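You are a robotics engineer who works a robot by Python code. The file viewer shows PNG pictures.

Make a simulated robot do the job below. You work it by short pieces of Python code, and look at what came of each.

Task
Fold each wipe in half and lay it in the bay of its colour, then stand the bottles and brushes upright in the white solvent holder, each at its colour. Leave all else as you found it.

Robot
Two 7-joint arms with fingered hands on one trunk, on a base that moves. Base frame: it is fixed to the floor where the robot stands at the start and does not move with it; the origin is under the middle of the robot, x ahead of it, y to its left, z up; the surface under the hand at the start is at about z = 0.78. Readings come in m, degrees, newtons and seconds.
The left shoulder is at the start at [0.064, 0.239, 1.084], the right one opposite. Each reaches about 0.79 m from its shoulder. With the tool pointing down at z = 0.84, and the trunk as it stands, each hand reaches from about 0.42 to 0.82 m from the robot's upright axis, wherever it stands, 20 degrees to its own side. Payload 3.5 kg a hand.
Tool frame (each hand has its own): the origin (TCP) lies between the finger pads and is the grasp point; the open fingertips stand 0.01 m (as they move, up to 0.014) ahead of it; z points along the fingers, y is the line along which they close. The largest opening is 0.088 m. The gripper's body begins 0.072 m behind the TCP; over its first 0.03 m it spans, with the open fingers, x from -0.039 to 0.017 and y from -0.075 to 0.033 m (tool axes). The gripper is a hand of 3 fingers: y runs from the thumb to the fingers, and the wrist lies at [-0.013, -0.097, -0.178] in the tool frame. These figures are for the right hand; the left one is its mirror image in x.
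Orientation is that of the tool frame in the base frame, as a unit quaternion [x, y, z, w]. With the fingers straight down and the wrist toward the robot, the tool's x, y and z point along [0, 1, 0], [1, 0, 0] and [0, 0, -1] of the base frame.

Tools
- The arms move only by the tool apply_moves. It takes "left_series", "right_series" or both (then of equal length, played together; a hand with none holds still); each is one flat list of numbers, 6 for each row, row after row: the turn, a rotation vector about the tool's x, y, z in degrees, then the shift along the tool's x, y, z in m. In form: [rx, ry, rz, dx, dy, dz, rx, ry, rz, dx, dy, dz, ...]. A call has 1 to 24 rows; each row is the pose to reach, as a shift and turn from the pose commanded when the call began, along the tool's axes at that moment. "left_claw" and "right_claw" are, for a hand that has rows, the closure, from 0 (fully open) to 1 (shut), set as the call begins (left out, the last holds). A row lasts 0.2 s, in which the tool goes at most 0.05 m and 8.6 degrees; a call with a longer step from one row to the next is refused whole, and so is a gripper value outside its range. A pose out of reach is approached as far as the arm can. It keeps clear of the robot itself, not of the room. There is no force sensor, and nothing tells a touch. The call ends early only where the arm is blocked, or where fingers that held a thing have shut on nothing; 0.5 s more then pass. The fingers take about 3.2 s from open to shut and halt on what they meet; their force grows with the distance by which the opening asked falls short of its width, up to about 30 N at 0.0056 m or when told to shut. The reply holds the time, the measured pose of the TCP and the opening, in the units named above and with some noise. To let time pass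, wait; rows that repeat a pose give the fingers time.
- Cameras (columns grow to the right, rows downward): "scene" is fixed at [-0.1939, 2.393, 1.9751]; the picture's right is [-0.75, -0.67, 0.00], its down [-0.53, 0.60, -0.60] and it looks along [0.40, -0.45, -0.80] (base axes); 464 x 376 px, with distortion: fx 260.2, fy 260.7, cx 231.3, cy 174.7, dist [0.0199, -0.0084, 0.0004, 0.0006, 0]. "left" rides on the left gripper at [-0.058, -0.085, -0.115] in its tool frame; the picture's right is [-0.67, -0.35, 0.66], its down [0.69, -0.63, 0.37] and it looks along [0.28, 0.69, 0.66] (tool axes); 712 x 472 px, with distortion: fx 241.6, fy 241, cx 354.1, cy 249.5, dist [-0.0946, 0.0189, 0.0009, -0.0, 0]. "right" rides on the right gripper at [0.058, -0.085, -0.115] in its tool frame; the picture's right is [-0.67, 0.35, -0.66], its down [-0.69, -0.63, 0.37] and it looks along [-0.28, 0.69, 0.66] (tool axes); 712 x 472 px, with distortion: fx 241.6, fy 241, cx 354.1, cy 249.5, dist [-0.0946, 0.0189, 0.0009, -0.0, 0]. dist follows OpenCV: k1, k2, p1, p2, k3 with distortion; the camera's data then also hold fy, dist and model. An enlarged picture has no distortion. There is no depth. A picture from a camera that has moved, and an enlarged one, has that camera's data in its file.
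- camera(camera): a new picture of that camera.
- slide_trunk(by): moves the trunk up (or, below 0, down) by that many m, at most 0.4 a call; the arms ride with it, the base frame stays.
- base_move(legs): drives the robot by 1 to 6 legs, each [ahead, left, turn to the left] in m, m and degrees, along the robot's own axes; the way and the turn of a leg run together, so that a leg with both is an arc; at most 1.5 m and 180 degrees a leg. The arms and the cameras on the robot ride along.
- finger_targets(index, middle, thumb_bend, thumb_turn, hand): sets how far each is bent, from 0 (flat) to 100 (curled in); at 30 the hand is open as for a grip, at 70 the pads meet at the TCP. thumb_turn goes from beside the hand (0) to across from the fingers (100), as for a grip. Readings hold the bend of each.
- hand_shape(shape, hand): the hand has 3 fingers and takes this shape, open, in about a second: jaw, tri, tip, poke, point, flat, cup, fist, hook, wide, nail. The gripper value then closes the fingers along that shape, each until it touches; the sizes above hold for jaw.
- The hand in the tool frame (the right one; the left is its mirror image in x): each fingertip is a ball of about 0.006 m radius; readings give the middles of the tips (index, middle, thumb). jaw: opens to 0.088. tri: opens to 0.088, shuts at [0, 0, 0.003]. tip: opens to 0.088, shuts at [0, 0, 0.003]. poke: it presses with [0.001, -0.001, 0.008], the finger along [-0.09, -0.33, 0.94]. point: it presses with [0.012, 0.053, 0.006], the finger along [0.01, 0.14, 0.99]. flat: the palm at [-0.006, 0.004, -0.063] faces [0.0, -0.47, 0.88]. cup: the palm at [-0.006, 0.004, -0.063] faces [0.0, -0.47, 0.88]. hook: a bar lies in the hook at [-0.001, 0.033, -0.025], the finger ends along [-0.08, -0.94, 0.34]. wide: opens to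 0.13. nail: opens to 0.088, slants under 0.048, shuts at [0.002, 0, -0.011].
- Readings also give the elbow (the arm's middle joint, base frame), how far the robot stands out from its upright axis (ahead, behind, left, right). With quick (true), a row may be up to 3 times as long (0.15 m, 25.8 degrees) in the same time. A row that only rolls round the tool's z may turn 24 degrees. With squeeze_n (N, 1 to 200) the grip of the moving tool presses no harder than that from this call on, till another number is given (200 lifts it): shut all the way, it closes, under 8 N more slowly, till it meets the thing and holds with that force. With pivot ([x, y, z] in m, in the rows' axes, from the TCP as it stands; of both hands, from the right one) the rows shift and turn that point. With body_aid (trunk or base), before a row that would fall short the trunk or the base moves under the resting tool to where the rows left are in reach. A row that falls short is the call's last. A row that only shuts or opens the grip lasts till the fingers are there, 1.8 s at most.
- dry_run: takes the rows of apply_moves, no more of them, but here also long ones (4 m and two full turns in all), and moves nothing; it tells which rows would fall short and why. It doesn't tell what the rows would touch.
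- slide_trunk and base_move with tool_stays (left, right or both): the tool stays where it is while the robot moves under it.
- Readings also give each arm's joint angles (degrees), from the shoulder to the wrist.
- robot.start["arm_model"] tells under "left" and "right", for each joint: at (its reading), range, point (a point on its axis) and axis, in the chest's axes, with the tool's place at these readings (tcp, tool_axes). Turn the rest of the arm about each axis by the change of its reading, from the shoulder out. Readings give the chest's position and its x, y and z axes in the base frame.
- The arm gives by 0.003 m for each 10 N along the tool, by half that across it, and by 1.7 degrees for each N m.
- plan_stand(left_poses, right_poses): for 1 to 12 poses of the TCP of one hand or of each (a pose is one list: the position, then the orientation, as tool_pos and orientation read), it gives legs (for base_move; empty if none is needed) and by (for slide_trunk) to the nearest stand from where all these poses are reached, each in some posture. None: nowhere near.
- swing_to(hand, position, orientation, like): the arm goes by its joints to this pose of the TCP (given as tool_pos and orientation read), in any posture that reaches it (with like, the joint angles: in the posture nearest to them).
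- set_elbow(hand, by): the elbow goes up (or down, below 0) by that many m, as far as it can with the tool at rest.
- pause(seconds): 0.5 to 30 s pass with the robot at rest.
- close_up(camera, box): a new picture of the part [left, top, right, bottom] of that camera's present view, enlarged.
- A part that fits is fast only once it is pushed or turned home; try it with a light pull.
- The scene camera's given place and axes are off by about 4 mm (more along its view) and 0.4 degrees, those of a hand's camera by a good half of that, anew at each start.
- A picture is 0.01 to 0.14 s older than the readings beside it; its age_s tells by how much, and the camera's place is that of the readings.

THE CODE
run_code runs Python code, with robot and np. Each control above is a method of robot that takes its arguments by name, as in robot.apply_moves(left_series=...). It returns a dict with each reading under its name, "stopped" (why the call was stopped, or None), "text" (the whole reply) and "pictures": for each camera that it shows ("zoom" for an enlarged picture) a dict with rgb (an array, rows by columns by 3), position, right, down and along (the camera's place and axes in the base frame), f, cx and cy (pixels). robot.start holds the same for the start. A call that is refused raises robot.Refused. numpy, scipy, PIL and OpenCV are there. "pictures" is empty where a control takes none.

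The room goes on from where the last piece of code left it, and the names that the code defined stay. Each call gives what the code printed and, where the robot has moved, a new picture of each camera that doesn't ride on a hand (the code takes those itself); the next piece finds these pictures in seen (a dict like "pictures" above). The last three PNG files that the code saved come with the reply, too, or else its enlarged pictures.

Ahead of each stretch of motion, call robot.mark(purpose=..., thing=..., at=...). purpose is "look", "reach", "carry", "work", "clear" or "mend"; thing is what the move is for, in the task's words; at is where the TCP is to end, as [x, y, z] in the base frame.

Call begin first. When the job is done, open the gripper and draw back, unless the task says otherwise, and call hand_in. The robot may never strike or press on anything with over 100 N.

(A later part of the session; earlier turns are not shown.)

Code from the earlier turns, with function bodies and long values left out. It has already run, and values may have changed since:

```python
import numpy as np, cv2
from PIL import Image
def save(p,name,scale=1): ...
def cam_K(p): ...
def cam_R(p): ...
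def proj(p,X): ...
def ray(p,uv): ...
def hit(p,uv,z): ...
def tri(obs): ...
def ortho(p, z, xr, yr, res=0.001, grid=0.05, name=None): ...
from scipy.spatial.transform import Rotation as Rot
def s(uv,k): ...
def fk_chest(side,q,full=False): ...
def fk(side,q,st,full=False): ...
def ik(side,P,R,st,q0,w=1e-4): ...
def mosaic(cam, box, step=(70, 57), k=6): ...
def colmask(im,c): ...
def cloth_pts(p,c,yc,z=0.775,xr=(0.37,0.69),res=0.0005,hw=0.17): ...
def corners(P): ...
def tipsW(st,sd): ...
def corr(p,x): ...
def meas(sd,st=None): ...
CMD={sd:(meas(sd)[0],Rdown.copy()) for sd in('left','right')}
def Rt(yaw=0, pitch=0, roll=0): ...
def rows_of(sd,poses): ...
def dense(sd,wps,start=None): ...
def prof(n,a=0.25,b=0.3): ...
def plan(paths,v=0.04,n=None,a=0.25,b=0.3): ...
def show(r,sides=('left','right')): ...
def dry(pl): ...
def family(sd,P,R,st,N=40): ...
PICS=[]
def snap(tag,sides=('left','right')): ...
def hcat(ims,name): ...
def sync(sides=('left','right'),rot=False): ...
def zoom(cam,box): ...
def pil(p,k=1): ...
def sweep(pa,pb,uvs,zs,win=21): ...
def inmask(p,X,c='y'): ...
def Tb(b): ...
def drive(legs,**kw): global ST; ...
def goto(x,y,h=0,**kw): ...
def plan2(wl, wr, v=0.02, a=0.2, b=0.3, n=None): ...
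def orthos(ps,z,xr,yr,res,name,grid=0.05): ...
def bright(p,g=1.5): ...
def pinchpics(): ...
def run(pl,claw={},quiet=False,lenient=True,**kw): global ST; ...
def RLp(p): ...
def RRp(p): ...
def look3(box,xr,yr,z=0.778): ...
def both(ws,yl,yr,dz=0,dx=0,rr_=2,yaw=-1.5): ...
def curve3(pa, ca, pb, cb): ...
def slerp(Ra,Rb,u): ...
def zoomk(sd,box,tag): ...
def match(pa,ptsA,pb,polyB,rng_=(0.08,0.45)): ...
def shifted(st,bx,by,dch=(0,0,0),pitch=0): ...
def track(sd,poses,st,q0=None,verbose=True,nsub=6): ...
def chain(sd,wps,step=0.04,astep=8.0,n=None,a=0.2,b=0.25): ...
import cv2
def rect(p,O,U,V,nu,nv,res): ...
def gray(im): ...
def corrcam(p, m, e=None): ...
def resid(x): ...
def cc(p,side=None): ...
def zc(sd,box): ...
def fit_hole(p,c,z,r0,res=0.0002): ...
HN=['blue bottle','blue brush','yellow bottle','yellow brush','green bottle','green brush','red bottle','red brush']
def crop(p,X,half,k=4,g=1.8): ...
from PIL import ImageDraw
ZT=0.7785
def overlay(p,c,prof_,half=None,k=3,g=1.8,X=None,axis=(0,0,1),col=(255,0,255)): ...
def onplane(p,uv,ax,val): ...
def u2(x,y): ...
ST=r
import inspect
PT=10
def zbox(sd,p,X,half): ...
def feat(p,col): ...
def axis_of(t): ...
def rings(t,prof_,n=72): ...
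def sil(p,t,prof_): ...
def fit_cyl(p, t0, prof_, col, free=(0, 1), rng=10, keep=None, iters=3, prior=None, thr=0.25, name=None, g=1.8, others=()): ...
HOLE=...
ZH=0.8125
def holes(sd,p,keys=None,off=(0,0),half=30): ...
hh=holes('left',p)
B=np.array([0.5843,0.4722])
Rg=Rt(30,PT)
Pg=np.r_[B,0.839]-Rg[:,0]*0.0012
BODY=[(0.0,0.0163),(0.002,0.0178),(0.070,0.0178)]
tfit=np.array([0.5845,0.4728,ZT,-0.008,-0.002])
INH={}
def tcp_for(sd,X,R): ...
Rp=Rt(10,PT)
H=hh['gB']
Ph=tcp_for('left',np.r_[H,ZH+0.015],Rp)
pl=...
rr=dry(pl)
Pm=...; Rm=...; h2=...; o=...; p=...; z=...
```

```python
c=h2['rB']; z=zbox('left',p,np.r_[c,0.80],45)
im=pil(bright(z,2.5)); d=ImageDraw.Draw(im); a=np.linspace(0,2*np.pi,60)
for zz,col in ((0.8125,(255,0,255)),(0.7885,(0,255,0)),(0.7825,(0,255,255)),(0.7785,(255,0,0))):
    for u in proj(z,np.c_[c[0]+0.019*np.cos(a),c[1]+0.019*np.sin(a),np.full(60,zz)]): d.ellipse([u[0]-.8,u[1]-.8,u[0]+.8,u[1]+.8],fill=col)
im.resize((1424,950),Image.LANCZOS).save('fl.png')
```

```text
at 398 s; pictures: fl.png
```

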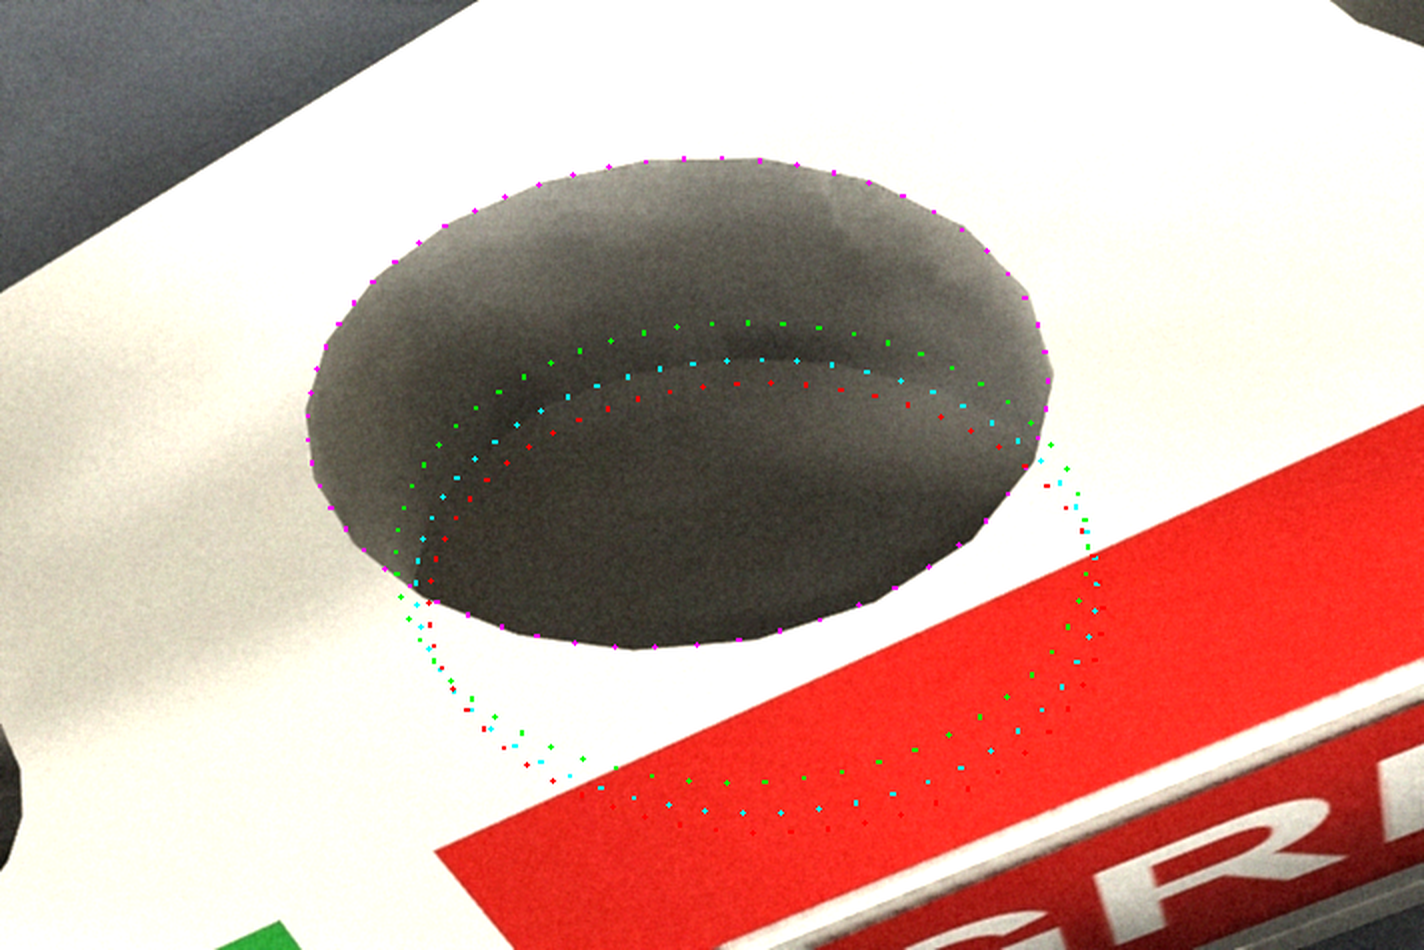

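```python
ZF=0.7825
def ins_plan(sd,t,H,zend=ZF+0.0003,zal=0.8165,frac=1.0):
    Pm,Rm=meas(sd); Pc,Rc=CMD[sd]; ax=axis_of(t); v=np.cross(ax,[0,0,1.0]); dR=Rot.from_rotvec(frac*v/max(np.linalg.norm(v),1e-9)*np.arcsin(np.linalg.norm(v))).as_matrix()
    def pose(z): return (np.r_[H,z]+dR@(Pm-t[:3])+(Pc-Pm),dR@Rc)
    z0=t[2]; A=pose(min(zal,z0)); out=[]
    if z0-zal>0.004:
        from scipy.spatial.transform import Slerp
        Rh=Slerp([0,1],Rot.from_matrix([Rc,A[1]]))(0.7).as_matrix(); Ph_=Pc+0.7*(A[0]-Pc); Ph_[2]=Pc[2]+0.4*(A[0][2]-Pc[2]); out.append((Ph_,Rh))
    out.append(A)
    for z in (0.8105,0.802,0.793,0.786): 
        if z>zend+0.002: out.append(pose(z))
    out.append(pose(zend)); return out
t=np.array([0.9403,0.4385,0.8242,-0.045,0.004]); H=np.array([0.9399,0.4383])
pl={'left':ins_plan('left',t,H)}
q=track('left',pl['left'],ST,nsub=1); rr=dry(pl)
if 'every row' in rr['text']:
    robot.mark(purpose='carry',thing='green bottle',at=pl['left'][-1][0].tolist())
    run(pl)
    o=snap('gb_in',('left',)); p=cc(o['left'])
    z=zbox('left',p,np.r_[H,0.82],80)
    UP=[(0.030,0.0178),(0.070,0.0178)]
    print(fit_cyl(z,[H[0],H[1],ZF,0,0],UP,'green',free=(0,1,2),rng=14,name='fit.png'))
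```

```text
left [0.94  0.436 0.884] [110.  54. -45.  34.  80. -76.  33.] e 0.0 0.0 elb [0.54 0.4  0.96]
  left [0.94  0.436 0.879] [111.  53. -45.  32.  80. -76.  32.] e 0.0 0.0 elb [0.55 0.4  0.97]
  left [0.94  0.436 0.873] [110.  54. -45.  33.  80. -75.  32.] e 0.0 0.0 elb [0.55 0.4  0.96]
  left [0.94  0.436 0.865] [108.  54. -45.  35.  80. -75.  33.] e 0.0 0.0 elb [0.54 0.41 0.96]
  left [0.94  0.436 0.856] [107.  54. -46.  36.  80. -74.  33.] e 0.0 0.0 elb [0.54 0.41 0.95]
  left [0.94  0.436 0.849] [106.  55. -46.  37.  80. -73.  34.] e 0.0 0.0 elb [0.54 0.41 0.95]
  left [0.94  0.436 0.846] [106.  55. -46.  37.  79. -73.  34.] e 0.0 0.0 elb [0.54 0.41 0.94]
every row is in reach
left fingertips at the last pose, as now bent (base frame): [[0.961, 0.435, 0.842], [0.959, 0.448, 0.842], [0.919, 0.432, 0.838]]
t 399.7 stopped: None base [0.1049, 0.0444, 0.6]
left [0.9402 0.436  0.8427] err [-0.2 -0.2 -3. ] [ 0.1  0.5 -0. ] w 0.0302 q [105.3, 54.7, -44.8, 38.1, 78.9, -74.1, 34.9] elb [0.537, 0.415, 0.944]
   tips [[-0.0044, 0.0194, 0.0034], [0.009, 0.021, 0.0031], [0.001, -0.0218, 0.0023]] [58.0, 57.0, 58.0, 100.0]
(array([0.9377, 0.4375, 0.785 , 0.    , 0.    ]), 0.5058360733617207, [87])
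at 400 s; pictures: scene, fit.png
```

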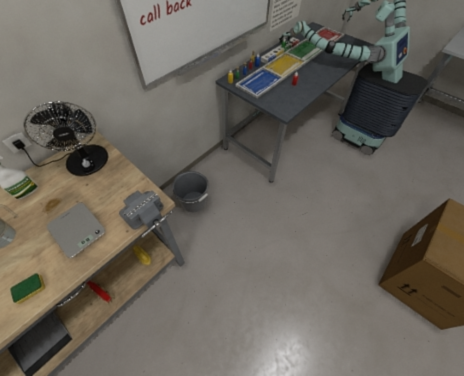

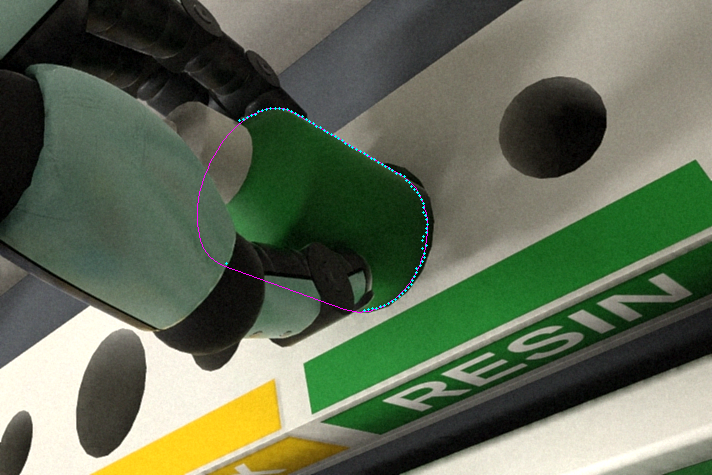

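```python
P0,R0=CMD['left']
ph=[x for x in PICS if x['tag']=='gb_hover'][-1]
print('red bottle rough',fit_cyl(cc(ph),[0.598,0.772,ZT,0,0],BODY,'red',rng=5))
wp=[(P0+[-0.002,0,0.04],None),(P0+[-0.012,0.003,0.078],Rt(11,PT)),([0.80,0.56,0.935],Rt(32,PT)),([0.598,0.772,0.922],Rt(53,PT))]
pl={'left':chain('left',wp,step=0.045)}
print(len(pl['left']))
q=track('left',pl['left']+[([0.598,0.772,0.84],Rt(53,PT))],ST,nsub=2); rr=dry(pl)
```

```text
red bottle rough (array([0.5902, 0.7811, 0.7785, 0.    , 0.    ]), 0.11430057293335949, [160])
15
  left [0.94  0.436 0.863] [108.  54. -44.  35.  79. -75.  33.] e 0.0 0.0 elb [0.54 0.41 0.95]
  left [0.938 0.436 0.891] [111.  54. -44.  33.  80. -77.  32.] e 0.0 0.0 elb [0.54 0.4  0.97]
  left [0.925 0.441 0.925] [110.  59. -42.  43.  80. -82.  39.] e 0.0 0.0 elb [0.53 0.42 0.97]
  left [0.891 0.469 0.931] [104.  68. -41.  59.  81. -86.  52.] e 0.0 0.0 elb [0.5  0.47 0.96]
  left [0.859 0.5   0.933] [100.  75. -41.  66.  83. -89.  60.] e 0.0 0.0 elb [0.48 0.5  0.96]
  left [0.828 0.532 0.935] [ 95.  80. -36.  71.  84. -95.  65.] e 0.0 0.0 elb [0.45 0.52 0.96]
  left [0.796 0.564 0.935] [ 92.  86. -36.  75.  87. -97.  69.] e 0.0 0.0 elb [0.43 0.53 0.97]
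  left [0.764 0.596 0.935] [ 88.  93. -35.  78.  90. -97.  72.] e 0.0 0.0 elb [0.4  0.55 0.98]
  left [0.733 0.628 0.934] [ 83. 100. -35.  80.  93. -93.  73.] e 0.0 0.0 elb [0.36 0.56 0.99]
  left [0.702 0.66  0.933] [ 78. 108. -37.  81.  96. -86.  71.] e 0.0 0.0 elb [0.33 0.56 1.01]
  left [0.671 0.692 0.931] [ 75. 115. -42.  81. 100. -77.  68.] e 0.0 0.0 elb [0.3  0.56 1.03]
  left [0.642 0.723 0.928] [ 74. 121. -48.  81. 102. -70.  64.] e 0.0 0.0 elb [0.28 0.55 1.05]
  left [0.62  0.747 0.925] [ 74. 124. -53.  79. 105. -65.  60.] e 0.0 0.0 elb [0.27 0.55 1.05]
  left [0.606 0.763 0.923] [ 74. 126. -56.  78. 106. -63.  58.] e 0.0 0.0 elb [0.26 0.55 1.06]
  left [0.598 0.772 0.922] [ 74. 126. -57.  77. 107. -61.  57.] e 0.0 0.0 elb [0.26 0.55 1.06]
  left [0.598 0.772 0.84 ] [ 69. 126. -68.  84.  97. -45.  64.] e 0.0 0.0 elb [0.26 0.55 1.05]
every row is in reach
left fingertips at the last pose, as now bent (base frame): [[0.614, 0.785, 0.921], [0.604, 0.794, 0.921], [0.585, 0.755, 0.915]]
at 400 s; pictures: scene
```

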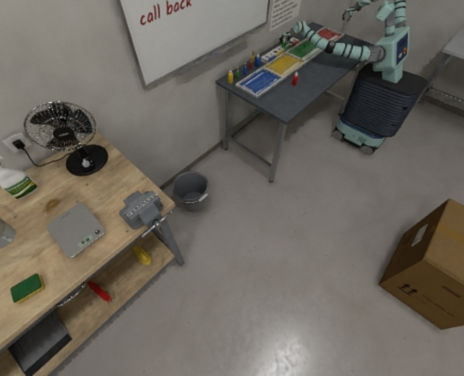

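```python
wp=[(P0+[-0.002,0,0.04],None),(P0+[-0.012,0.003,0.078],Rt(11,PT)),([0.80,0.56,0.935],Rt(32,PT)),([0.591,0.780,0.92],Rt(54,PT))]
pl={'left':chain('left',wp,step=0.045)}
rr=dry(pl)
if 'every row' in rr['text']:
    robot.mark(purpose='clear',thing='green bottle',at=wp[1][0].tolist())
    run({'left':[CMD['left']]},claw={'left':0.35},quiet=True)
    print(ST['left_grip_width'])
    robot.mark(purpose='reach',thing='red bottle',at=[0.591,0.780,0.839])
    run(pl)
    o=snap('rb_hover',('left',)); p=cc(o['left']); save(o['left'],'l.png',1.5)
    z=zbox('left',p,[0.59,0.781,0.825],60)
    tR=fit_cyl(z,[0.5902,0.7811,ZT,0,0],BODY,'red',rng=14,name='fit.png'); print(tR)
```

```text
every row is in reach
left fingertips at the last pose, as now bent (base frame): [[0.607, 0.793, 0.919], [0.596, 0.802, 0.919], [0.578, 0.763, 0.913]]
0.0563
t 405.4 stopped: None base [0.1049, 0.0444, 0.6]
left [0.5917 0.7797 0.918 ] err [ 0.7 -0.3 -2. ] [-0.2  0.2  0. ] w 0.0566 q [81.8, 125.9, -62.4, 77.3, 104.4, -64.5, 58.0] elb [0.248, 0.554, 1.049]
   tips [[-0.0048, 0.0343, 0.0025], [0.0108, 0.0336, 0.0028], [-0.0001, -0.0353, 0.0028]] [45.0, 45.0, 44.0, 99.0]
(array([0.5905, 0.7798, 0.7785, 0.    , 0.    ]), 0.3056596103182869, [141])
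at 405 s; pictures: scene, l.png, fit.png
```

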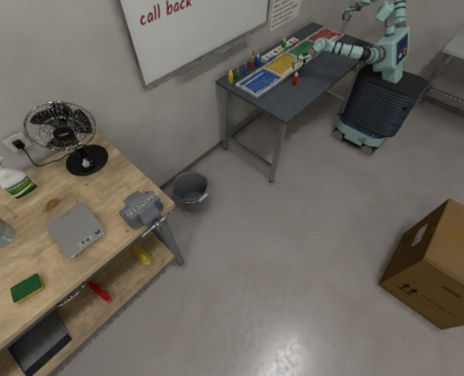

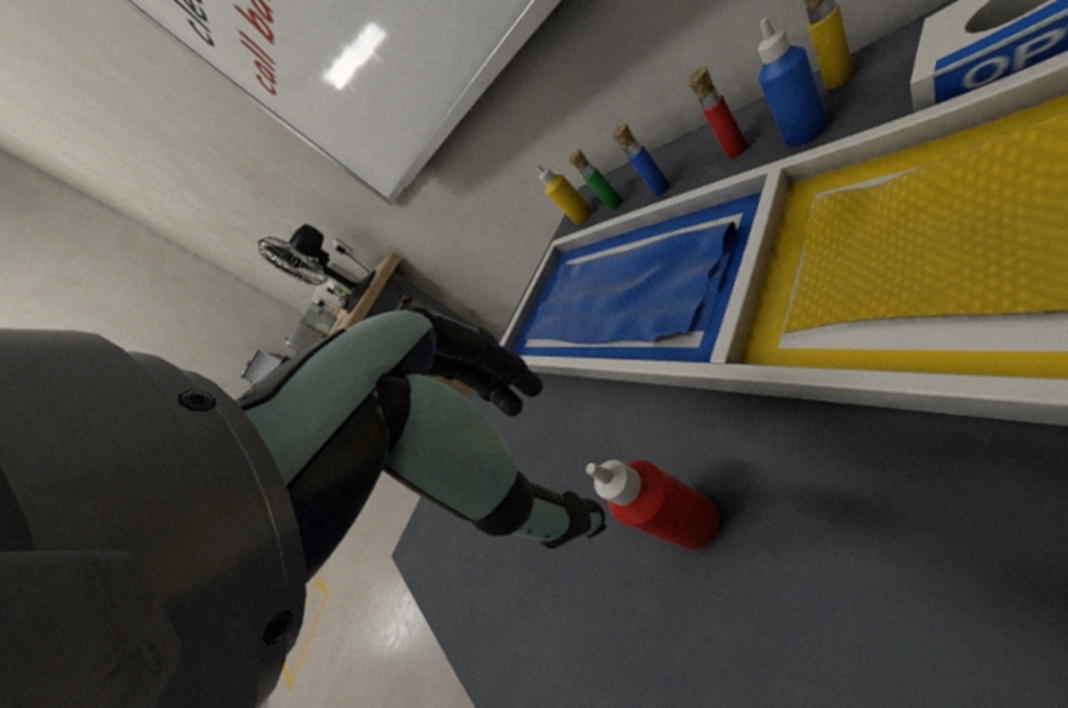

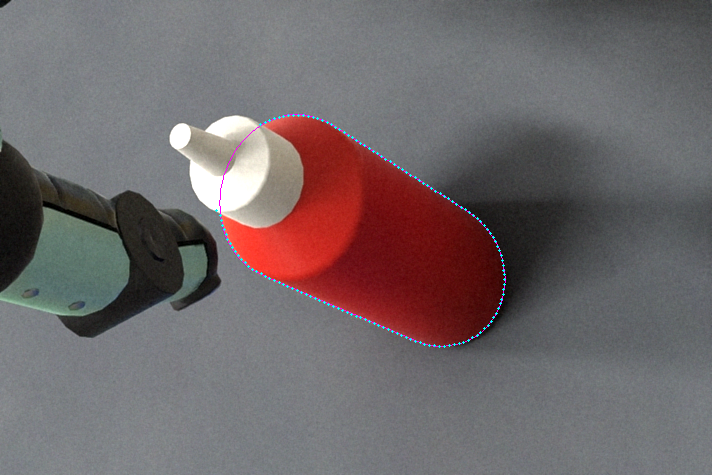

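```python
OBJ={'yB':(0.969,1.069),'gb':(0.955,0.997),'bb':(0.953,0.921),'rb':(0.966,0.833),'bB':(0.9585,0.7615),'yb':(1.01,0.747)}
Z1={k:zbox('left',p,np.r_[c,0.83],40) for k,c in OBJ.items()}
ims=[pil(bright(Z1[k],1.6)) for k in OBJ]
I=Image.new('RGB',(712*3,475*2))
for i,im in enumerate(ims): I.paste(im,((i%3)*712,(i//3)*475))
I.save('z6.png')
```

```text
at 405 s; pictures: none, as the robot has not moved
```

View z6.png

```text
The path z6.png is not an absolute path, it should start with `/`. Maybe you meant /z6.png?
```

```python
import os; print(os.getcwd(), I.size)
I.resize((1780,792),Image.LANCZOS).save('z6b.png')
```

```text
/workdir/runs/start0 (2136, 950)
at 405 s; pictures: z6b.png
```

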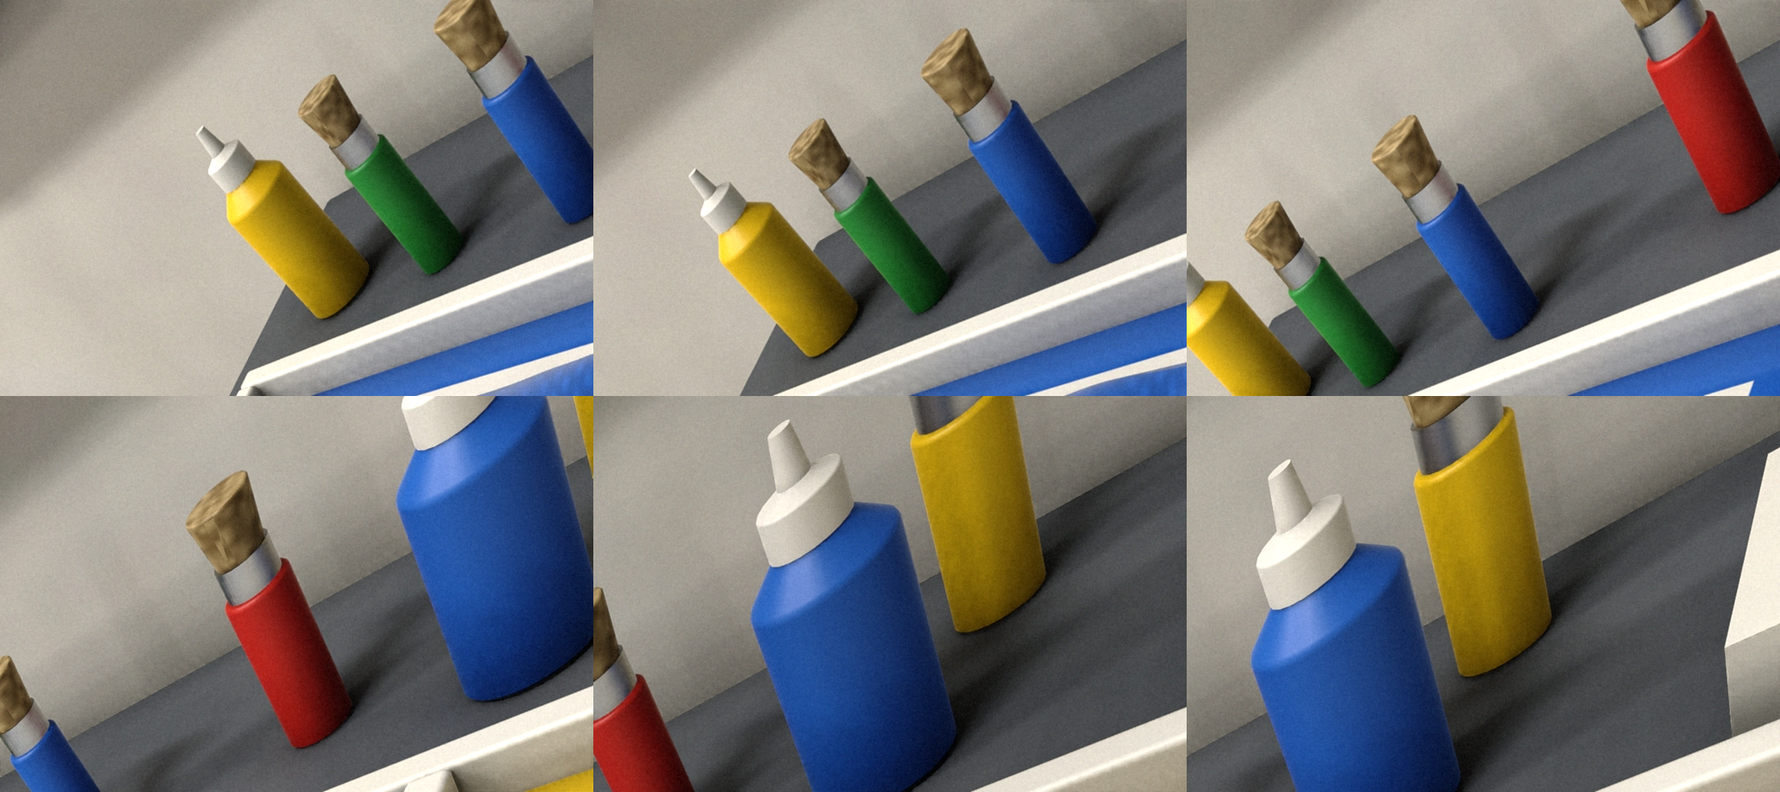

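```python
COL={'y':'yellow','g':'green','b':'blue','r':'red'}
def BR(r=0.0108,h=0.062): return [(0,r-0.001),(0.001,r),(h-0.001,r),(h,r-0.001)]
def coarse(p,c0,prof_,col,span=0.03,step=0.002,z=None):
    f=feat(p,col); k=4; fs=cv2.resize(f,None,fx=1/k,fy=1/k,interpolation=cv2.INTER_AREA); a=cv2.resize(np.asarray(p['rgb']).astype(np.float32),None,fx=1/k,fy=1/k,interpolation=cv2.INTER_AREA)
    R_,G_,B_=a[...,0],a[...,1],a[...,2]; sm=a.sum(2)+20
    m={'green':(G_-np.maximum(R_,B_))/sm>0.08,'red':(R_-np.maximum(G_,B_))/sm>0.2,'blue':(B_-np.maximum(R_,G_))/sm>0.12,'yellow':((np.minimum(R_,G_)-B_)/sm>0.2)}[col].astype(np.float32)*2-1
    best=(-1e9,None)
    for dx in np.arange(-span,span+1e-6,step):
        for dy in np.arange(-span,span+1e-6,step):
            V,_=sil(p,[c0[0]+dx,c0[1]+dy,ZT if z is None else z,0,0],prof_); M=np.zeros(m.shape,np.uint8); cv2.fillConvexPoly(M,np.round((V+0.5)/k*8-4).astype(np.int32),1,shift=3)
            sc=(m*M).sum()
            if sc>best[0]: best=(sc,(c0[0]+dx,c0[1]+dy))
    return np.array(best[1])
OBJ2={}
for k in OBJ:
    pr=BODY if k[1]=='B' else BR()
    c=coarse(Z1[k],OBJ[k],pr,COL[k[0]],span=0.024)
    f=fit_cyl(Z1[k],[c[0],c[1],ZT,0,0],pr,COL[k[0]],rng=10); OBJ2[k]=f[0][:2]; print(k,c.round(3),f)
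for r_ in (0.0105,0.011,0.0115):
    for h_ in (0.058,0.060,0.062,0.064):
        print(r_,h_,[np.round(np.r_[f[0][:2],f[1]],4).tolist() for f in (fit_cyl(Z1[k],[*OBJ2[k],ZT,0,0],BR(r_,h_),COL[k[0]],rng=8) for k in ('rb','bb'))])
fit_cyl(Z1['rb'],[*OBJ2['rb'],ZT,0,0],BR(),'red',rng=8,name='fit.png')
```

```text
yB [0.969 1.085] (array([0.967 , 1.0815, 0.7785, 0.    , 0.    ]), 0.2230784378249382, [154])
gb [0.959 1.009] (array([0.9586, 1.009 , 0.7785, 0.    , 0.    ]), 0.1285490006982215, [138])
bb [0.951 0.931] (array([0.9521, 0.931 , 0.7785, 0.    , 0.    ]), 0.26192432741850524, [138])
rb [0.968 0.841] (array([0.9691, 0.8409, 0.7785, 0.    , 0.    ]), 0.27324214408826464, [136])
bB [0.954 0.774] (array([0.954 , 0.7732, 0.7785, 0.    , 0.    ]), 0.38874375835927566, [118])
yb [1.014 0.753] (array([1.0179, 0.754 , 0.7785, 0.    , 0.    ]), 0.5488512758826687, [134])
0.0105 0.058 [[0.9689, 0.8405, 0.8196], [0.9519, 0.9306, 0.8508]]
0.0105 0.06 [[0.9689, 0.8405, 0.8535], [0.952, 0.9306, 0.8401]]
0.0105 0.062 [[0.9688, 0.8406, 0.8648], [0.9518, 0.9306, 0.8659]]
0.0105 0.064 [[0.9688, 0.8405, 0.8205], [0.9519, 0.9306, 0.8745]]
0.011 0.058 [[0.9695, 0.8411, 0.5227], [0.9525, 0.9313, 0.4042]]
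0.011 0.06 [[0.9695, 0.8411, 0.5371], [0.9526, 0.9313, 0.3996]]
0.011 0.062 [[0.9694, 0.8411, 0.5374], [0.9525, 0.9312, 0.4085]]
0.011 0.064 [[0.9695, 0.8411, 0.5344], [0.9525, 0.9313, 0.3903]]
0.0115 0.058 [[0.9698, 0.8418, 0.6094], [0.9528, 0.9321, 0.758]]
0.0115 0.06 [[0.9698, 0.8419, 0.6291], [0.9528, 0.9321, 0.7182]]
Traceback (most recent call last):
  File "code190", line 21, in <genexpr>
    print(r_,h_,[np.round(np.r_[f[0][:2],f[1]],4).tolist() for f in (fit_cyl(Z1[k],[*OBJ2[k],ZT,0,0],BR(r_,h_),COL[k[0]],rng=8) for k in ('rb','bb'))])
                                                                     ~~~~~~~^^^^^^^^^^^^^^^^^^^^^^^^^^^^^^^^^^^^^^^^^^^^^^^^^^^
  File "code180", line 42, in fit_cyl
    r=least_squares(res,t[list(free)],loss='cauchy',f_scale=1.0,x_scale=0.001,diff_step=None); t[list(free)]=r.x
  File "code180", line 39, in res
    _,eq=sil(v,tt,prof_); out.append((pts@eq[:,:2].T+eq[:,2]).max(1))
         ~~~^^^^^^^^^^^^
  File "code180", line 15, in sil
    q=proj(p,rings(t,prof_)); H=ConvexHull(q); return q[H.vertices],H.equations
                                ~~~~~~~~~~^^^
scipy.spatial._qhull.QhullError: QH6421 qhull internal error (qh_maxsimplex): qh.MAXwidth required for qh_maxsimplex.  Used to estimate determinate

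While executing:  | qhull i Qt
Options selected for Qhull 2020.2.r 2020/08/31:
  run-id 1325139541  incidence  Qtriangulate  _pre-merge  _zero-centrum
  _max-width  0  Error-roundoff 8.6e-12  _one-merge 4.3e-11
  _near-inside 2.1e-10  Visible-distance 1.7e-11  U-max-coplanar 1.7e-11
  Width-outside 3.4e-11  _wide-facet 1e-10  _maxoutside 5.1e-11

A Qhull internal error has occurred.  Please send the input and output to
qhull_bug@qhull.org. If you can duplicate the error with logging ('T4z'), please
include the log file.
at 405 s; pictures: none, as the robot has not moved
```

```python
src=inspect.getsource(fit_cyl)
src=src.replace("tt=t.copy(); tt[list(free)]=x; out=[]","tt=t.copy(); tt[list(free)]+=x*SC[list(free)]; out=[]").replace("r=least_squares(res,t[list(free)],loss='cauchy',f_scale=1.0,x_scale=0.001,diff_step=None); t[list(free)]=r.x","r=least_squares(res,np.zeros(len(free)),loss='cauchy',f_scale=1.0,bounds=(-15,15)); t[list(free)]+=r.x*SC[list(free)]")
SC=np.array([0.001,0.001,0.001,0.02,0.02]); exec(src); FITSRC=src
print(fit_cyl(Z1['rb'],[*OBJ2['rb'],ZT,0,0],BR(),'red',rng=8))
ims=[]
for k in ('rb','bb'):
    ims.append(overlay(Z1[k],[*OBJ2[k],ZT],[(0,0.0108),(0.06,0.0108),(0.07,0.0095),(0.08,0.0095),(0.09,0.0108),(0.10,0.011)],half=190,k=2,g=1.5))
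hcat(ims,'ov.png')
```

```text
(array([0.9691, 0.8409, 0.7785, 0.    , 0.    ]), 0.2732556829320032, [136])
at 405 s; pictures: ov.png
```

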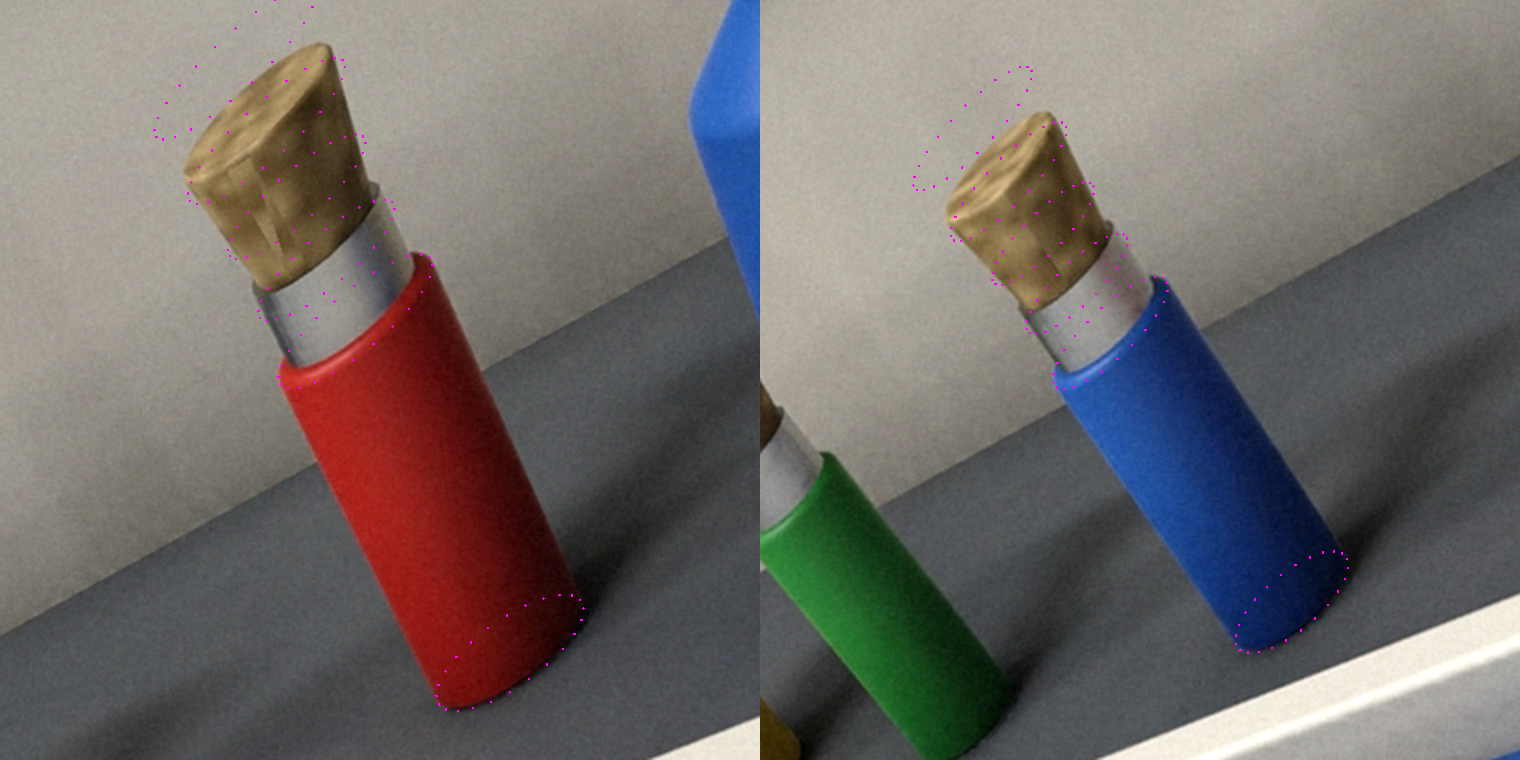

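```python
def BR(r=0.0108,h=0.061): return [(0,r-0.001),(0.001,r),(h-0.001,r),(h,r-0.001)]
B=tR[0][:2]; Rg=CMD['left'][1]; e=meas('left')[0]-CMD['left'][0]
Pg=np.r_[B,0.8395]-Rg[:,0]*0.0015; Pg[:2]-=0.6*e[:2]
pl={'left':chain('left',[(Pg+[0,0,0.04],None),(Pg,None)],step=0.03)}
rr=dry(pl)
if 'every row' in rr['text']:
    robot.mark(purpose='reach',thing='red bottle',at=Pg.tolist())
    run(pl,quiet=True)
    r=run({'left':[CMD['left']]},claw={'left':1.0},squeeze_n=12)
    o=snap('rB_grip',('left',)); p=cc(o['left'])
    z=zbox('left',p,np.r_[B,0.83],80)
    f=fit_cyl(z,[B[0],B[1],ZT,0,0],BODY,'red',free=(0,1,3,4),rng=14,name='fit.png'); print(f)
    Pm,Rm=meas('left'); INH['left']=(Rm.T@(f[0][:3]-Pm),Rm.T@axis_of(f[0])); print(INH)
```

```text
every row is in reach
left fingertips at the last pose, as now bent (base frame): [[0.615, 0.803, 0.841], [0.603, 0.812, 0.841], [0.571, 0.751, 0.829]]
t 408.4 stopped: None base [0.1049, 0.0444, 0.6]
left [0.5913 0.7782 0.8374] err [ 0.  -0.9 -2.1] [-0.2  0.2  0. ] w 0.0283 q [76.5, 126.0, -72.4, 84.4, 95.4, -47.9, 64.8] elb [0.25, 0.554, 1.048]
   tips [[-0.0063, 0.0192, 0.0031], [0.0088, 0.0193, 0.0032], [0.0005, -0.0235, 0.0022]] [58.0, 58.0, 55.0, 100.0]
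(array([ 0.5903,  0.7801,  0.7785, -0.015 , -0.0176]), 0.17183390924765263, [107])
{'left': (array([ 0.0019, -0.009 ,  0.0582]), array([ 0.0023,  0.1467, -0.9892]))}
at 408 s; pictures: scene, fit.png
```

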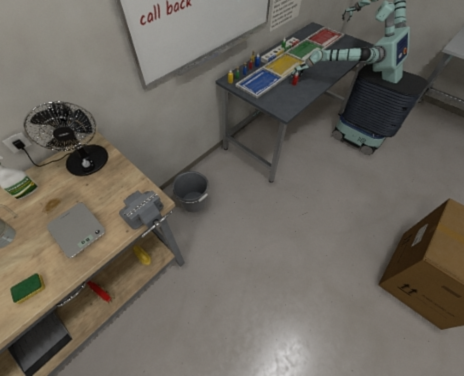

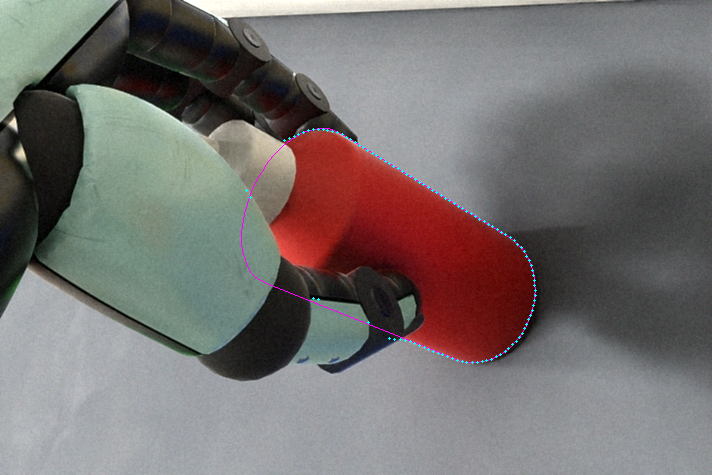

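```python
Rp=Rt(2,7.5); H=h2['rB']
Ph=tcp_for('left',np.r_[H,ZH+0.016],Rp)-[0.001,0,0]
pl={'left':chain('left',[(Pg+[0.002,-0.002,0.035],None),([0.635,0.715,0.905],Rt(47,PT)),([0.80,0.44,0.908],Rt(17,9)),(Ph+[-0.045,0.014,0.014],Rt(5,8)),(Ph,Rp)],step=0.045)}
print(len(pl['left']),Ph)
q=track('left',pl['left'],ST,nsub=2); rr=dry(pl)
def inhand(sd,p,prof_,col,name='fit.png',free=(0,1,2,3,4),rng=16,half=80):
    Pm,Rm=meas(sd); X=Pm+Rm@INH[sd][0]; a=Rm@INH[sd][1]
    z=zbox(sd,p,X+[0,0,0.025],half); t0=np.r_[X,a[:2]/a[2]]; print('pred',t0)
    f1=fit_cyl(z,t0,prof_,col,free=(0,1,3,4),rng=rng,iters=4); print('fixed z',f1)
    f=fit_cyl(z,f1[0],prof_,col,free=free,rng=8,name=name); print('free',f); return f1[0],f[0]
if 'every row' in rr['text']:
    robot.mark(purpose='carry',thing='red bottle',at=(Ph-[0,0,0.045]).tolist())
    run(pl)
    o=snap('rB_over',('left',)); p=cc(o['left']); save(o['left'],'l.png',1.5)
    t1,t2=inhand('left',p,BODY,'red')
    h3=holes('left',p,keys=['gb','rB','rb'],off=(0,0.004))
```

```text
18 [0.9384 0.3262 0.8874]
  left [0.592 0.779 0.855] [ 77. 126. -71.  83.  98. -50.  63.] e 0.0 0.0 elb [0.25 0.55 1.05]
  left [0.594 0.776 0.878] [ 78. 126. -67.  81. 100. -55.  61.] e 0.0 0.0 elb [0.25 0.55 1.05]
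  left [0.61  0.754 0.895] [ 79. 125. -63.  83. 101. -60.  62.] e 0.0 0.0 elb [0.26 0.55 1.05]
  left [0.632 0.72  0.905] [ 79. 124. -58.  86. 100. -64.  64.] e 0.0 0.0 elb [0.26 0.55 1.05]
  left [0.654 0.684 0.906] [ 79. 122. -54.  89.  99. -66.  65.] e 0.0 0.0 elb [0.27 0.56 1.04]
  left [0.675 0.647 0.906] [ 78. 119. -50.  92.  98. -69.  67.] e 0.0 0.0 elb [0.28 0.56 1.04]
  left [0.696 0.61  0.907] [ 79. 115. -46.  94.  97. -73.  70.] e 0.0 0.0 elb [0.3  0.56 1.03]
  left [0.716 0.573 0.907] [ 80. 109. -42.  96.  96. -79.  72.] e 0.0 0.0 elb [0.32 0.56 1.01]
  left [0.737 0.536 0.908] [ 83. 103. -40.  96.  95. -85.  74.] e 0.0 0.0 elb [0.35 0.56 1.  ]
  left [0.759 0.499 0.908] [ 87.  96. -39.  95.  93. -90.  75.] e 0.0 0.0 elb [0.38 0.55 0.98]
  left [0.783 0.464 0.908] [ 91.  89. -41.  93.  92. -92.  75.] e 0.0 0.0 elb [0.41 0.54 0.97]
  left [0.808 0.43  0.908] [ 97.  83. -44.  89.  91. -93.  72.] e 0.0 0.0 elb [0.44 0.52 0.97]
  left [0.833 0.396 0.907] [100.  76. -45.  84.  89. -93.  69.] e 0.0 0.0 elb [0.47 0.5  0.96]
  left [0.861 0.364 0.905] [103.  69. -46.  77.  87. -92.  65.] e 0.0 0.0 elb [0.5  0.47 0.96]
  left [0.888 0.343 0.902] [106.  62. -47.  68.  86. -89.  58.] e 0.0 0.0 elb [0.52 0.45 0.95]
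  left [0.912 0.333 0.897] [108.  57. -47.  59.  84. -86.  51.] e 0.0 0.0 elb [0.54 0.42 0.96]
  left [0.929 0.328 0.891] [110.  53. -48.  51.  83. -83.  46.] e 0.0 0.0 elb [0.55 0.4  0.96]
  left [0.938 0.326 0.887] [111.  50. -48.  45.  82. -81.  42.] e 0.0 0.0 elb [0.55 0.39 0.96]
every row is in reach
left fingertips at the last pose, as now bent (base frame): [[0.958, 0.321, 0.884], [0.957, 0.336, 0.884], [0.916, 0.325, 0.879]]
t 413.0 stopped: None base [0.1049, 0.0444, 0.6]
left [0.9388 0.3256 0.8844] err [ 0.4 -0.6 -3. ] [-0.1  0.4  0.1] w 0.0286 q [110.9, 50.8, -48.3, 46.4, 83.0, -81.3, 43.0] elb [0.548, 0.389, 0.961]
   tips [[-0.0046, 0.0177, 0.003], [0.0088, 0.0193, 0.0032], [0.0, -0.0225, 0.0021]] [59.0, 59.0, 55.0, 100.0]
pred [0.937  0.3273 0.8255 0.0226 0.0055]
fixed z (array([ 0.9366,  0.328 ,  0.8255,  0.0041, -0.0091]), 0.16433044200065083, [100])
free (array([ 0.9365,  0.328 ,  0.8257,  0.0019, -0.0097]), 0.1563052116270427, [100])
gb [0.9385 0.386 ] d [-0.3  3.5] r 0.0121 res 0.04 58
rB [0.9375 0.3281] d [-0.2  3.7] r 0.019 res 0.09 46
rb [0.9366 0.2761] d [-0.1  3.8] r 0.0121 res 0.04 60
at 413 s; pictures: scene, l.png, fit.png
```

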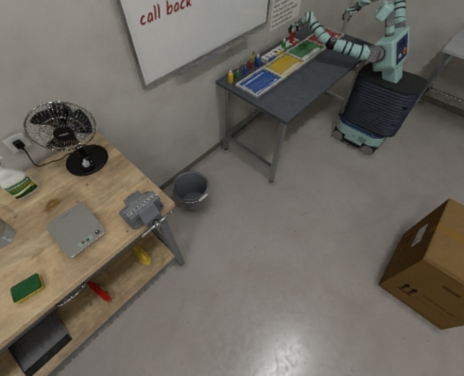

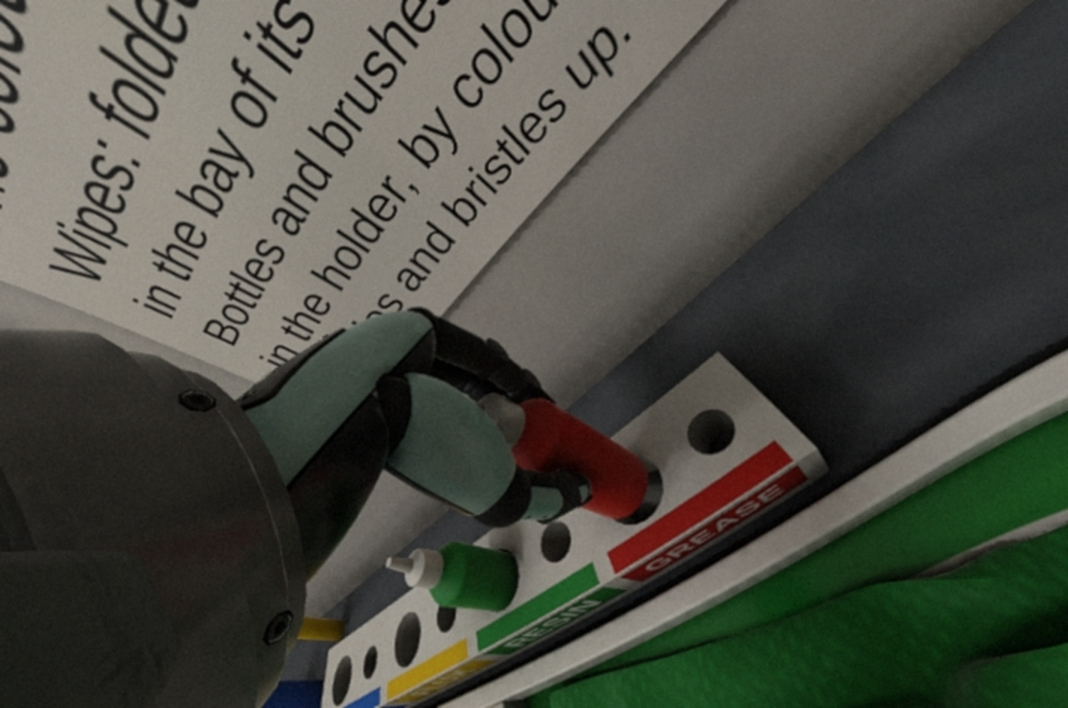

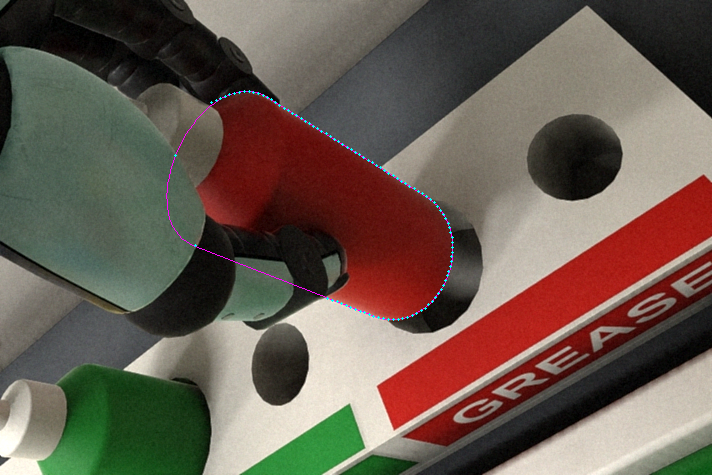

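```python
H=h3['rB']
pl={'left':ins_plan('left',t1,H,frac=0.7)}
rr=dry(pl)
if 'every row' in rr['text']:
    robot.mark(purpose='carry',thing='red bottle',at=pl['left'][-1][0].tolist())
    run(pl)
    o=snap('rB_in',('left',)); p=cc(o['left'])
    z=zbox('left',p,np.r_[H,0.82],80)
    print(fit_cyl(z,[H[0],H[1],ZF,0,0],UP,'red',free=(0,1,2),rng=14,name='fit.png'))
print(OBJ2)
```

```text
every row is in reach
left fingertips at the last pose, as now bent (base frame): [[0.957, 0.322, 0.841], [0.958, 0.336, 0.841], [0.917, 0.325, 0.837]]
t 414.8 stopped: None base [0.1049, 0.0444, 0.6]
left [0.9385 0.3265 0.8418] err [-0.7 -0.2 -2.9] [-0.1  0.4 -0. ] w 0.0286 q [105.2, 52.0, -48.3, 51.3, 80.4, -76.8, 44.7] elb [0.544, 0.402, 0.936]
   tips [[-0.0046, 0.0177, 0.003], [0.0088, 0.0193, 0.0032], [0.0, -0.0225, 0.0021]] [59.0, 59.0, 55.0, 100.0]
(array([0.9359, 0.3282, 0.7834, 0.    , 0.    ]), 0.32224007254416165, [89])
{'yB': array([0.967 , 1.0815]), 'gb': array([0.9586, 1.009 ]), 'bb': array([0.9521, 0.931 ]), 'rb': array([0.9691, 0.8409]), 'bB': array([0.954 , 0.7732]), 'yb': array([1.0179, 0.754 ])}
at 415 s; pictures: scene, fit.png
```

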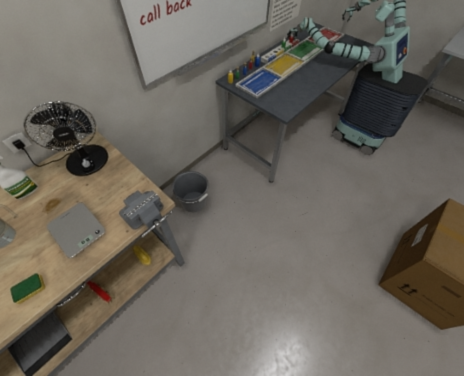

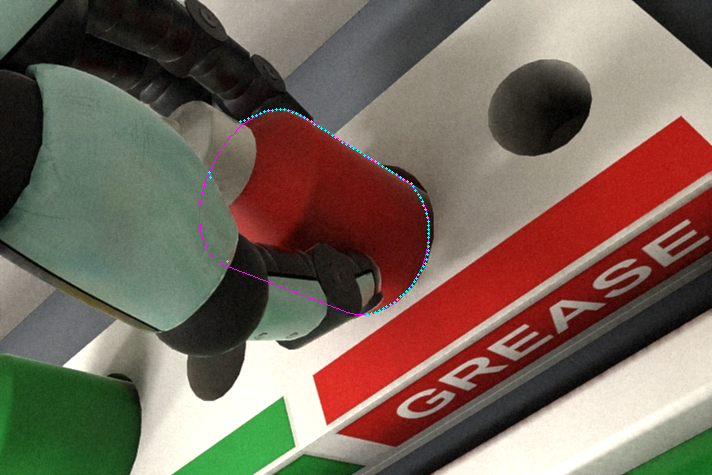

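```python
q0=np.array(ST['left_joint angles'])
for bx,by in ((0.13,0.56),(0.13,0.59)):
    st=shifted(ST,bx,by); print('base',bx,by)
    seq=[]
    def pp(c,h,y1,p1,y2,p2,zg):
        return [(np.r_[c,0.92],Rt(y1,p1)),(np.r_[c,zg],Rt(y1,p1)),(np.r_[c,zg+0.06]-[0.01,0,0],Rt(y1,p1)),(np.r_[h,zg+0.05],Rt(y2,p2)),(np.r_[h,zg+0.004],Rt(y2,p2)),(np.r_[h,0.92]-[0.005,0,0],Rt(y2,p2))]
    HH={k:np.array(v)+[0,0.0037] for k,v in HOLE.items()}
    seq+=pp(OBJ2['bB'],HH['bB'],5,7,-10,5,0.84)
    seq+=pp(OBJ2['yb'],HH['yb'],-4,15,-22,11,0.834)
    seq+=pp(OBJ2['bb'],HH['bb'],8,8,-15,5,0.834)
    seq+=pp(OBJ2['yB'],HH['yB'],20,14,-18,10,0.84)
    track('left',seq,st,q0=q0,nsub=3)
```

```text
base 0.13 0.56
  left [0.954 0.773 0.92 ] [116.  45. -50.  48.  81. -89.  56.] e 0.0 0.0 elb [0.59 0.87 0.98]
  left [0.954 0.773 0.84 ] [107.  48. -52.  57.  77. -82.  60.] e 0.0 0.0 elb [0.58 0.89 0.93]
  left [0.944 0.773 0.9  ] [111.  47. -47.  56.  79. -92.  60.] e 0.0 0.0 elb [0.58 0.89 0.96]
  left [0.944 0.658 0.89 ] [115.  34. -47.  47.  81. -87.  48.] e 0.0 0.0 elb [0.6  0.82 0.96]
  left [0.944 0.658 0.844] [110.  35. -48.  51.  78. -83.  50.] e 0.0 0.0 elb [0.6  0.83 0.93]
  left [0.939 0.658 0.92 ] [119.  34. -46.  45.  83. -90.  49.] e 0.0 0.0 elb [0.6  0.81 0.98]
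  left [1.018 0.754 0.92 ] [127.  32. -86.  11. 113. -57.  19.] e 0.0055 0.0055 elb [0.59 0.78 1.  ]
  left [1.018 0.754 0.834] [121.  37. -92.  27. 106. -46.  29.] e 0.0 0.0013 elb [0.6  0.82 0.97]
  left [1.008 0.754 0.894] [126.  40. -91.  30. 108. -53.  31.] e 0.0 0.0 elb [0.59 0.83 1.  ]
  left [0.941 0.496 0.884] [131.  15. -87.  22. 111. -59.  32.] e 0.0 0.0 elb [0.58 0.69 1.  ]
  left [0.941 0.496 0.838] [128.  18. -91.  31. 106. -53.  38.] e 0.0 0.0 elb [0.59 0.71 0.98]
  left [0.936 0.496 0.92 ] [134.  11. -79.  11. 110. -64.  27.] e 0.0003 0.0003 elb [0.57 0.67 1.01]
  left [0.952 0.931 0.92 ] [126.  42.   0.   3.  37. -76.  14.] e 0.0129 0.0301 elb [0.57 0.86 1.04]
  left [0.952 0.931 0.834] [118.  40.   0.   3.  38. -69.  11.] e 0.0251 0.0251 elb [0.59 0.86 0.99]
  left [0.942 0.931 0.894] [124.  42.   2.   3.  37. -76.  14.] e 0.0242 0.0253 elb [0.58 0.86 1.03]
  left [0.943 0.606 0.884] [130.  13.  -1.   3.  39. -75.  21.] e 0.0122 0.0328 elb [0.58 0.71 1.02]
  left [0.943 0.606 0.838] [126.  12.   2.   3.  35. -71.  19.] e 0.0179 0.0179 elb [0.58 0.71 1.  ]
  left [0.938 0.606 0.92 ] [133.  14.   3.   3.  36. -79.  22.] e 0.0094 0.0159 elb [0.57 0.71 1.04]
  left [0.967 1.081 0.92 ] [121.  46.  82.  11. -45. -60.   3.] e 0.015 0.0269 elb [0.56 0.92 1.  ]
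  left [0.967 1.081 0.84 ] [114.  45.  89.  11. -49. -54.  -1.] e 0.0056 0.0111 elb [0.57 0.92 0.96]
  left [0.957 1.081 0.9  ] [120.  46.  88.  11. -50. -60.   2.] e 0.0053 0.0053 elb [0.56 0.92 0.99]
  left [0.942 0.548 0.89 ] [131.   8.   1.   3.  34. -68.  21.] e 0.0113 0.0388 elb [0.57 0.68 1.02]
  left [0.942 0.548 0.844] [127.   7.   2.   3.  31. -64.  20.] e 0.0168 0.0168 elb [0.57 0.68 1.  ]
  left [0.937 0.548 0.92 ] [134.   9.   3.   3.  33. -71.  22.] e 0.0097 0.0152 elb [0.56 0.69 1.03]
base 0.13 0.59
  left [0.954 0.773 0.92 ] [118.  42. -51.  47.  80. -90.  59.] e 0.0 0.0 elb [0.59 0.88 0.98]
  left [0.954 0.773 0.84 ] [108.  44. -54.  56.  75. -83.  63.] e 0.0 0.0 elb [0.59 0.9  0.94]
  left [0.944 0.773 0.9  ] [112.  44. -47.  55.  78. -93.  63.] e 0.0 0.0 elb [0.59 0.9  0.96]
  left [0.944 0.658 0.89 ] [118.  30. -48.  43.  79. -86.  49.] e 0.0 0.0 elb [0.6  0.82 0.97]
  left [0.944 0.658 0.844] [112.  31. -49.  48.  77. -82.  51.] e 0.0 0.0 elb [0.6  0.84 0.94]
  left [0.939 0.658 0.92 ] [121.  30. -47.  41.  81. -89.  49.] e 0.0 0.0 elb [0.6  0.82 0.98]
  left [1.018 0.754 0.92 ] [128.  29. -86.  11. 111. -56.  23.] e 0.0066 0.0066 elb [0.59 0.8  1.  ]
  left [1.018 0.754 0.834] [121.  33. -92.  25. 105. -47.  32.] e 0.0 0.0024 elb [0.6  0.83 0.97]
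  left [1.008 0.754 0.894] [127.  36. -91.  28. 107. -54.  34.] e 0.0 0.0 elb [0.59 0.84 1.  ]
  left [0.941 0.496 0.884] [132.   7. -88.  11. 113. -58.  29.] e 0.0076 0.0076 elb [0.56 0.69 0.99]
  left [0.941 0.496 0.838] [128.   6. -89.  11. 111. -54.  28.] e 0.0029 0.0057 elb [0.57 0.69 0.97]
  left [0.936 0.496 0.92 ] [135.   8. -88.  11. 116. -61.  29.] e 0.0095 0.0095 elb [0.56 0.69 1.01]
  left [0.952 0.931 0.92 ] [ 129.   40. -130.    3.  163.  -74.   18.] e 0.0175 0.0301 elb [0.59 0.86 1.  ]
  left [0.952 0.931 0.834] [ 121.   38. -129.    3.  163.  -67.   15.] e 0.03 0.03 elb [0.6  0.87 0.96]
  left [0.942 0.931 0.894] [ 127.   40. -129.    3.  163.  -75.   17.] e 0.029 0.0301 elb [0.59 0.87 0.99]
  left [0.943 0.606 0.884] [ 142.   22. -133.   32.  155.  -53.   29.] e 0.0 0.034 elb [0.57 0.76 1.04]
  left [0.943 0.606 0.838] [ 140.   23. -135.   39.  150.  -45.   31.] e 0.0 0.0 elb [0.58 0.77 1.04]
  left [0.938 0.606 0.92 ] [ 143.   22. -129.   28.  155.  -60.   30.] e 0.0 0.0 elb [0.57 0.76 1.05]
  left [0.967 1.081 0.92 ] [123.  55. -90.  11. 114. -58.  19.] e 0.006 0.006 elb [0.57 0.93 1.  ]
  left [0.967 1.081 0.84 ] [116.  60. -94.  26. 110. -48.  28.] e 0.0 0.0019 elb [0.56 0.97 0.97]
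  left [0.957 1.081 0.9  ] [122.  62. -93.  27. 111. -56.  28.] e 0.0 0.0 elb [0.55 0.97 1.  ]
  left [0.942 0.548 0.89 ] [132.  19. -88.  28. 108. -61.  40.] e 0.0 0.0 elb [0.58 0.75 1.01]
  left [0.942 0.548 0.844] [129.  22. -92.  36. 104. -55.  45.] e 0.0 0.0 elb [0.59 0.76 0.99]
  left [0.937 0.548 0.92 ] [134.  19. -87.  25. 111. -65.  39.] e 0.0 0.0 elb [0.58 0.74 1.02]
at 415 s; pictures: none, as the robot has not moved
```

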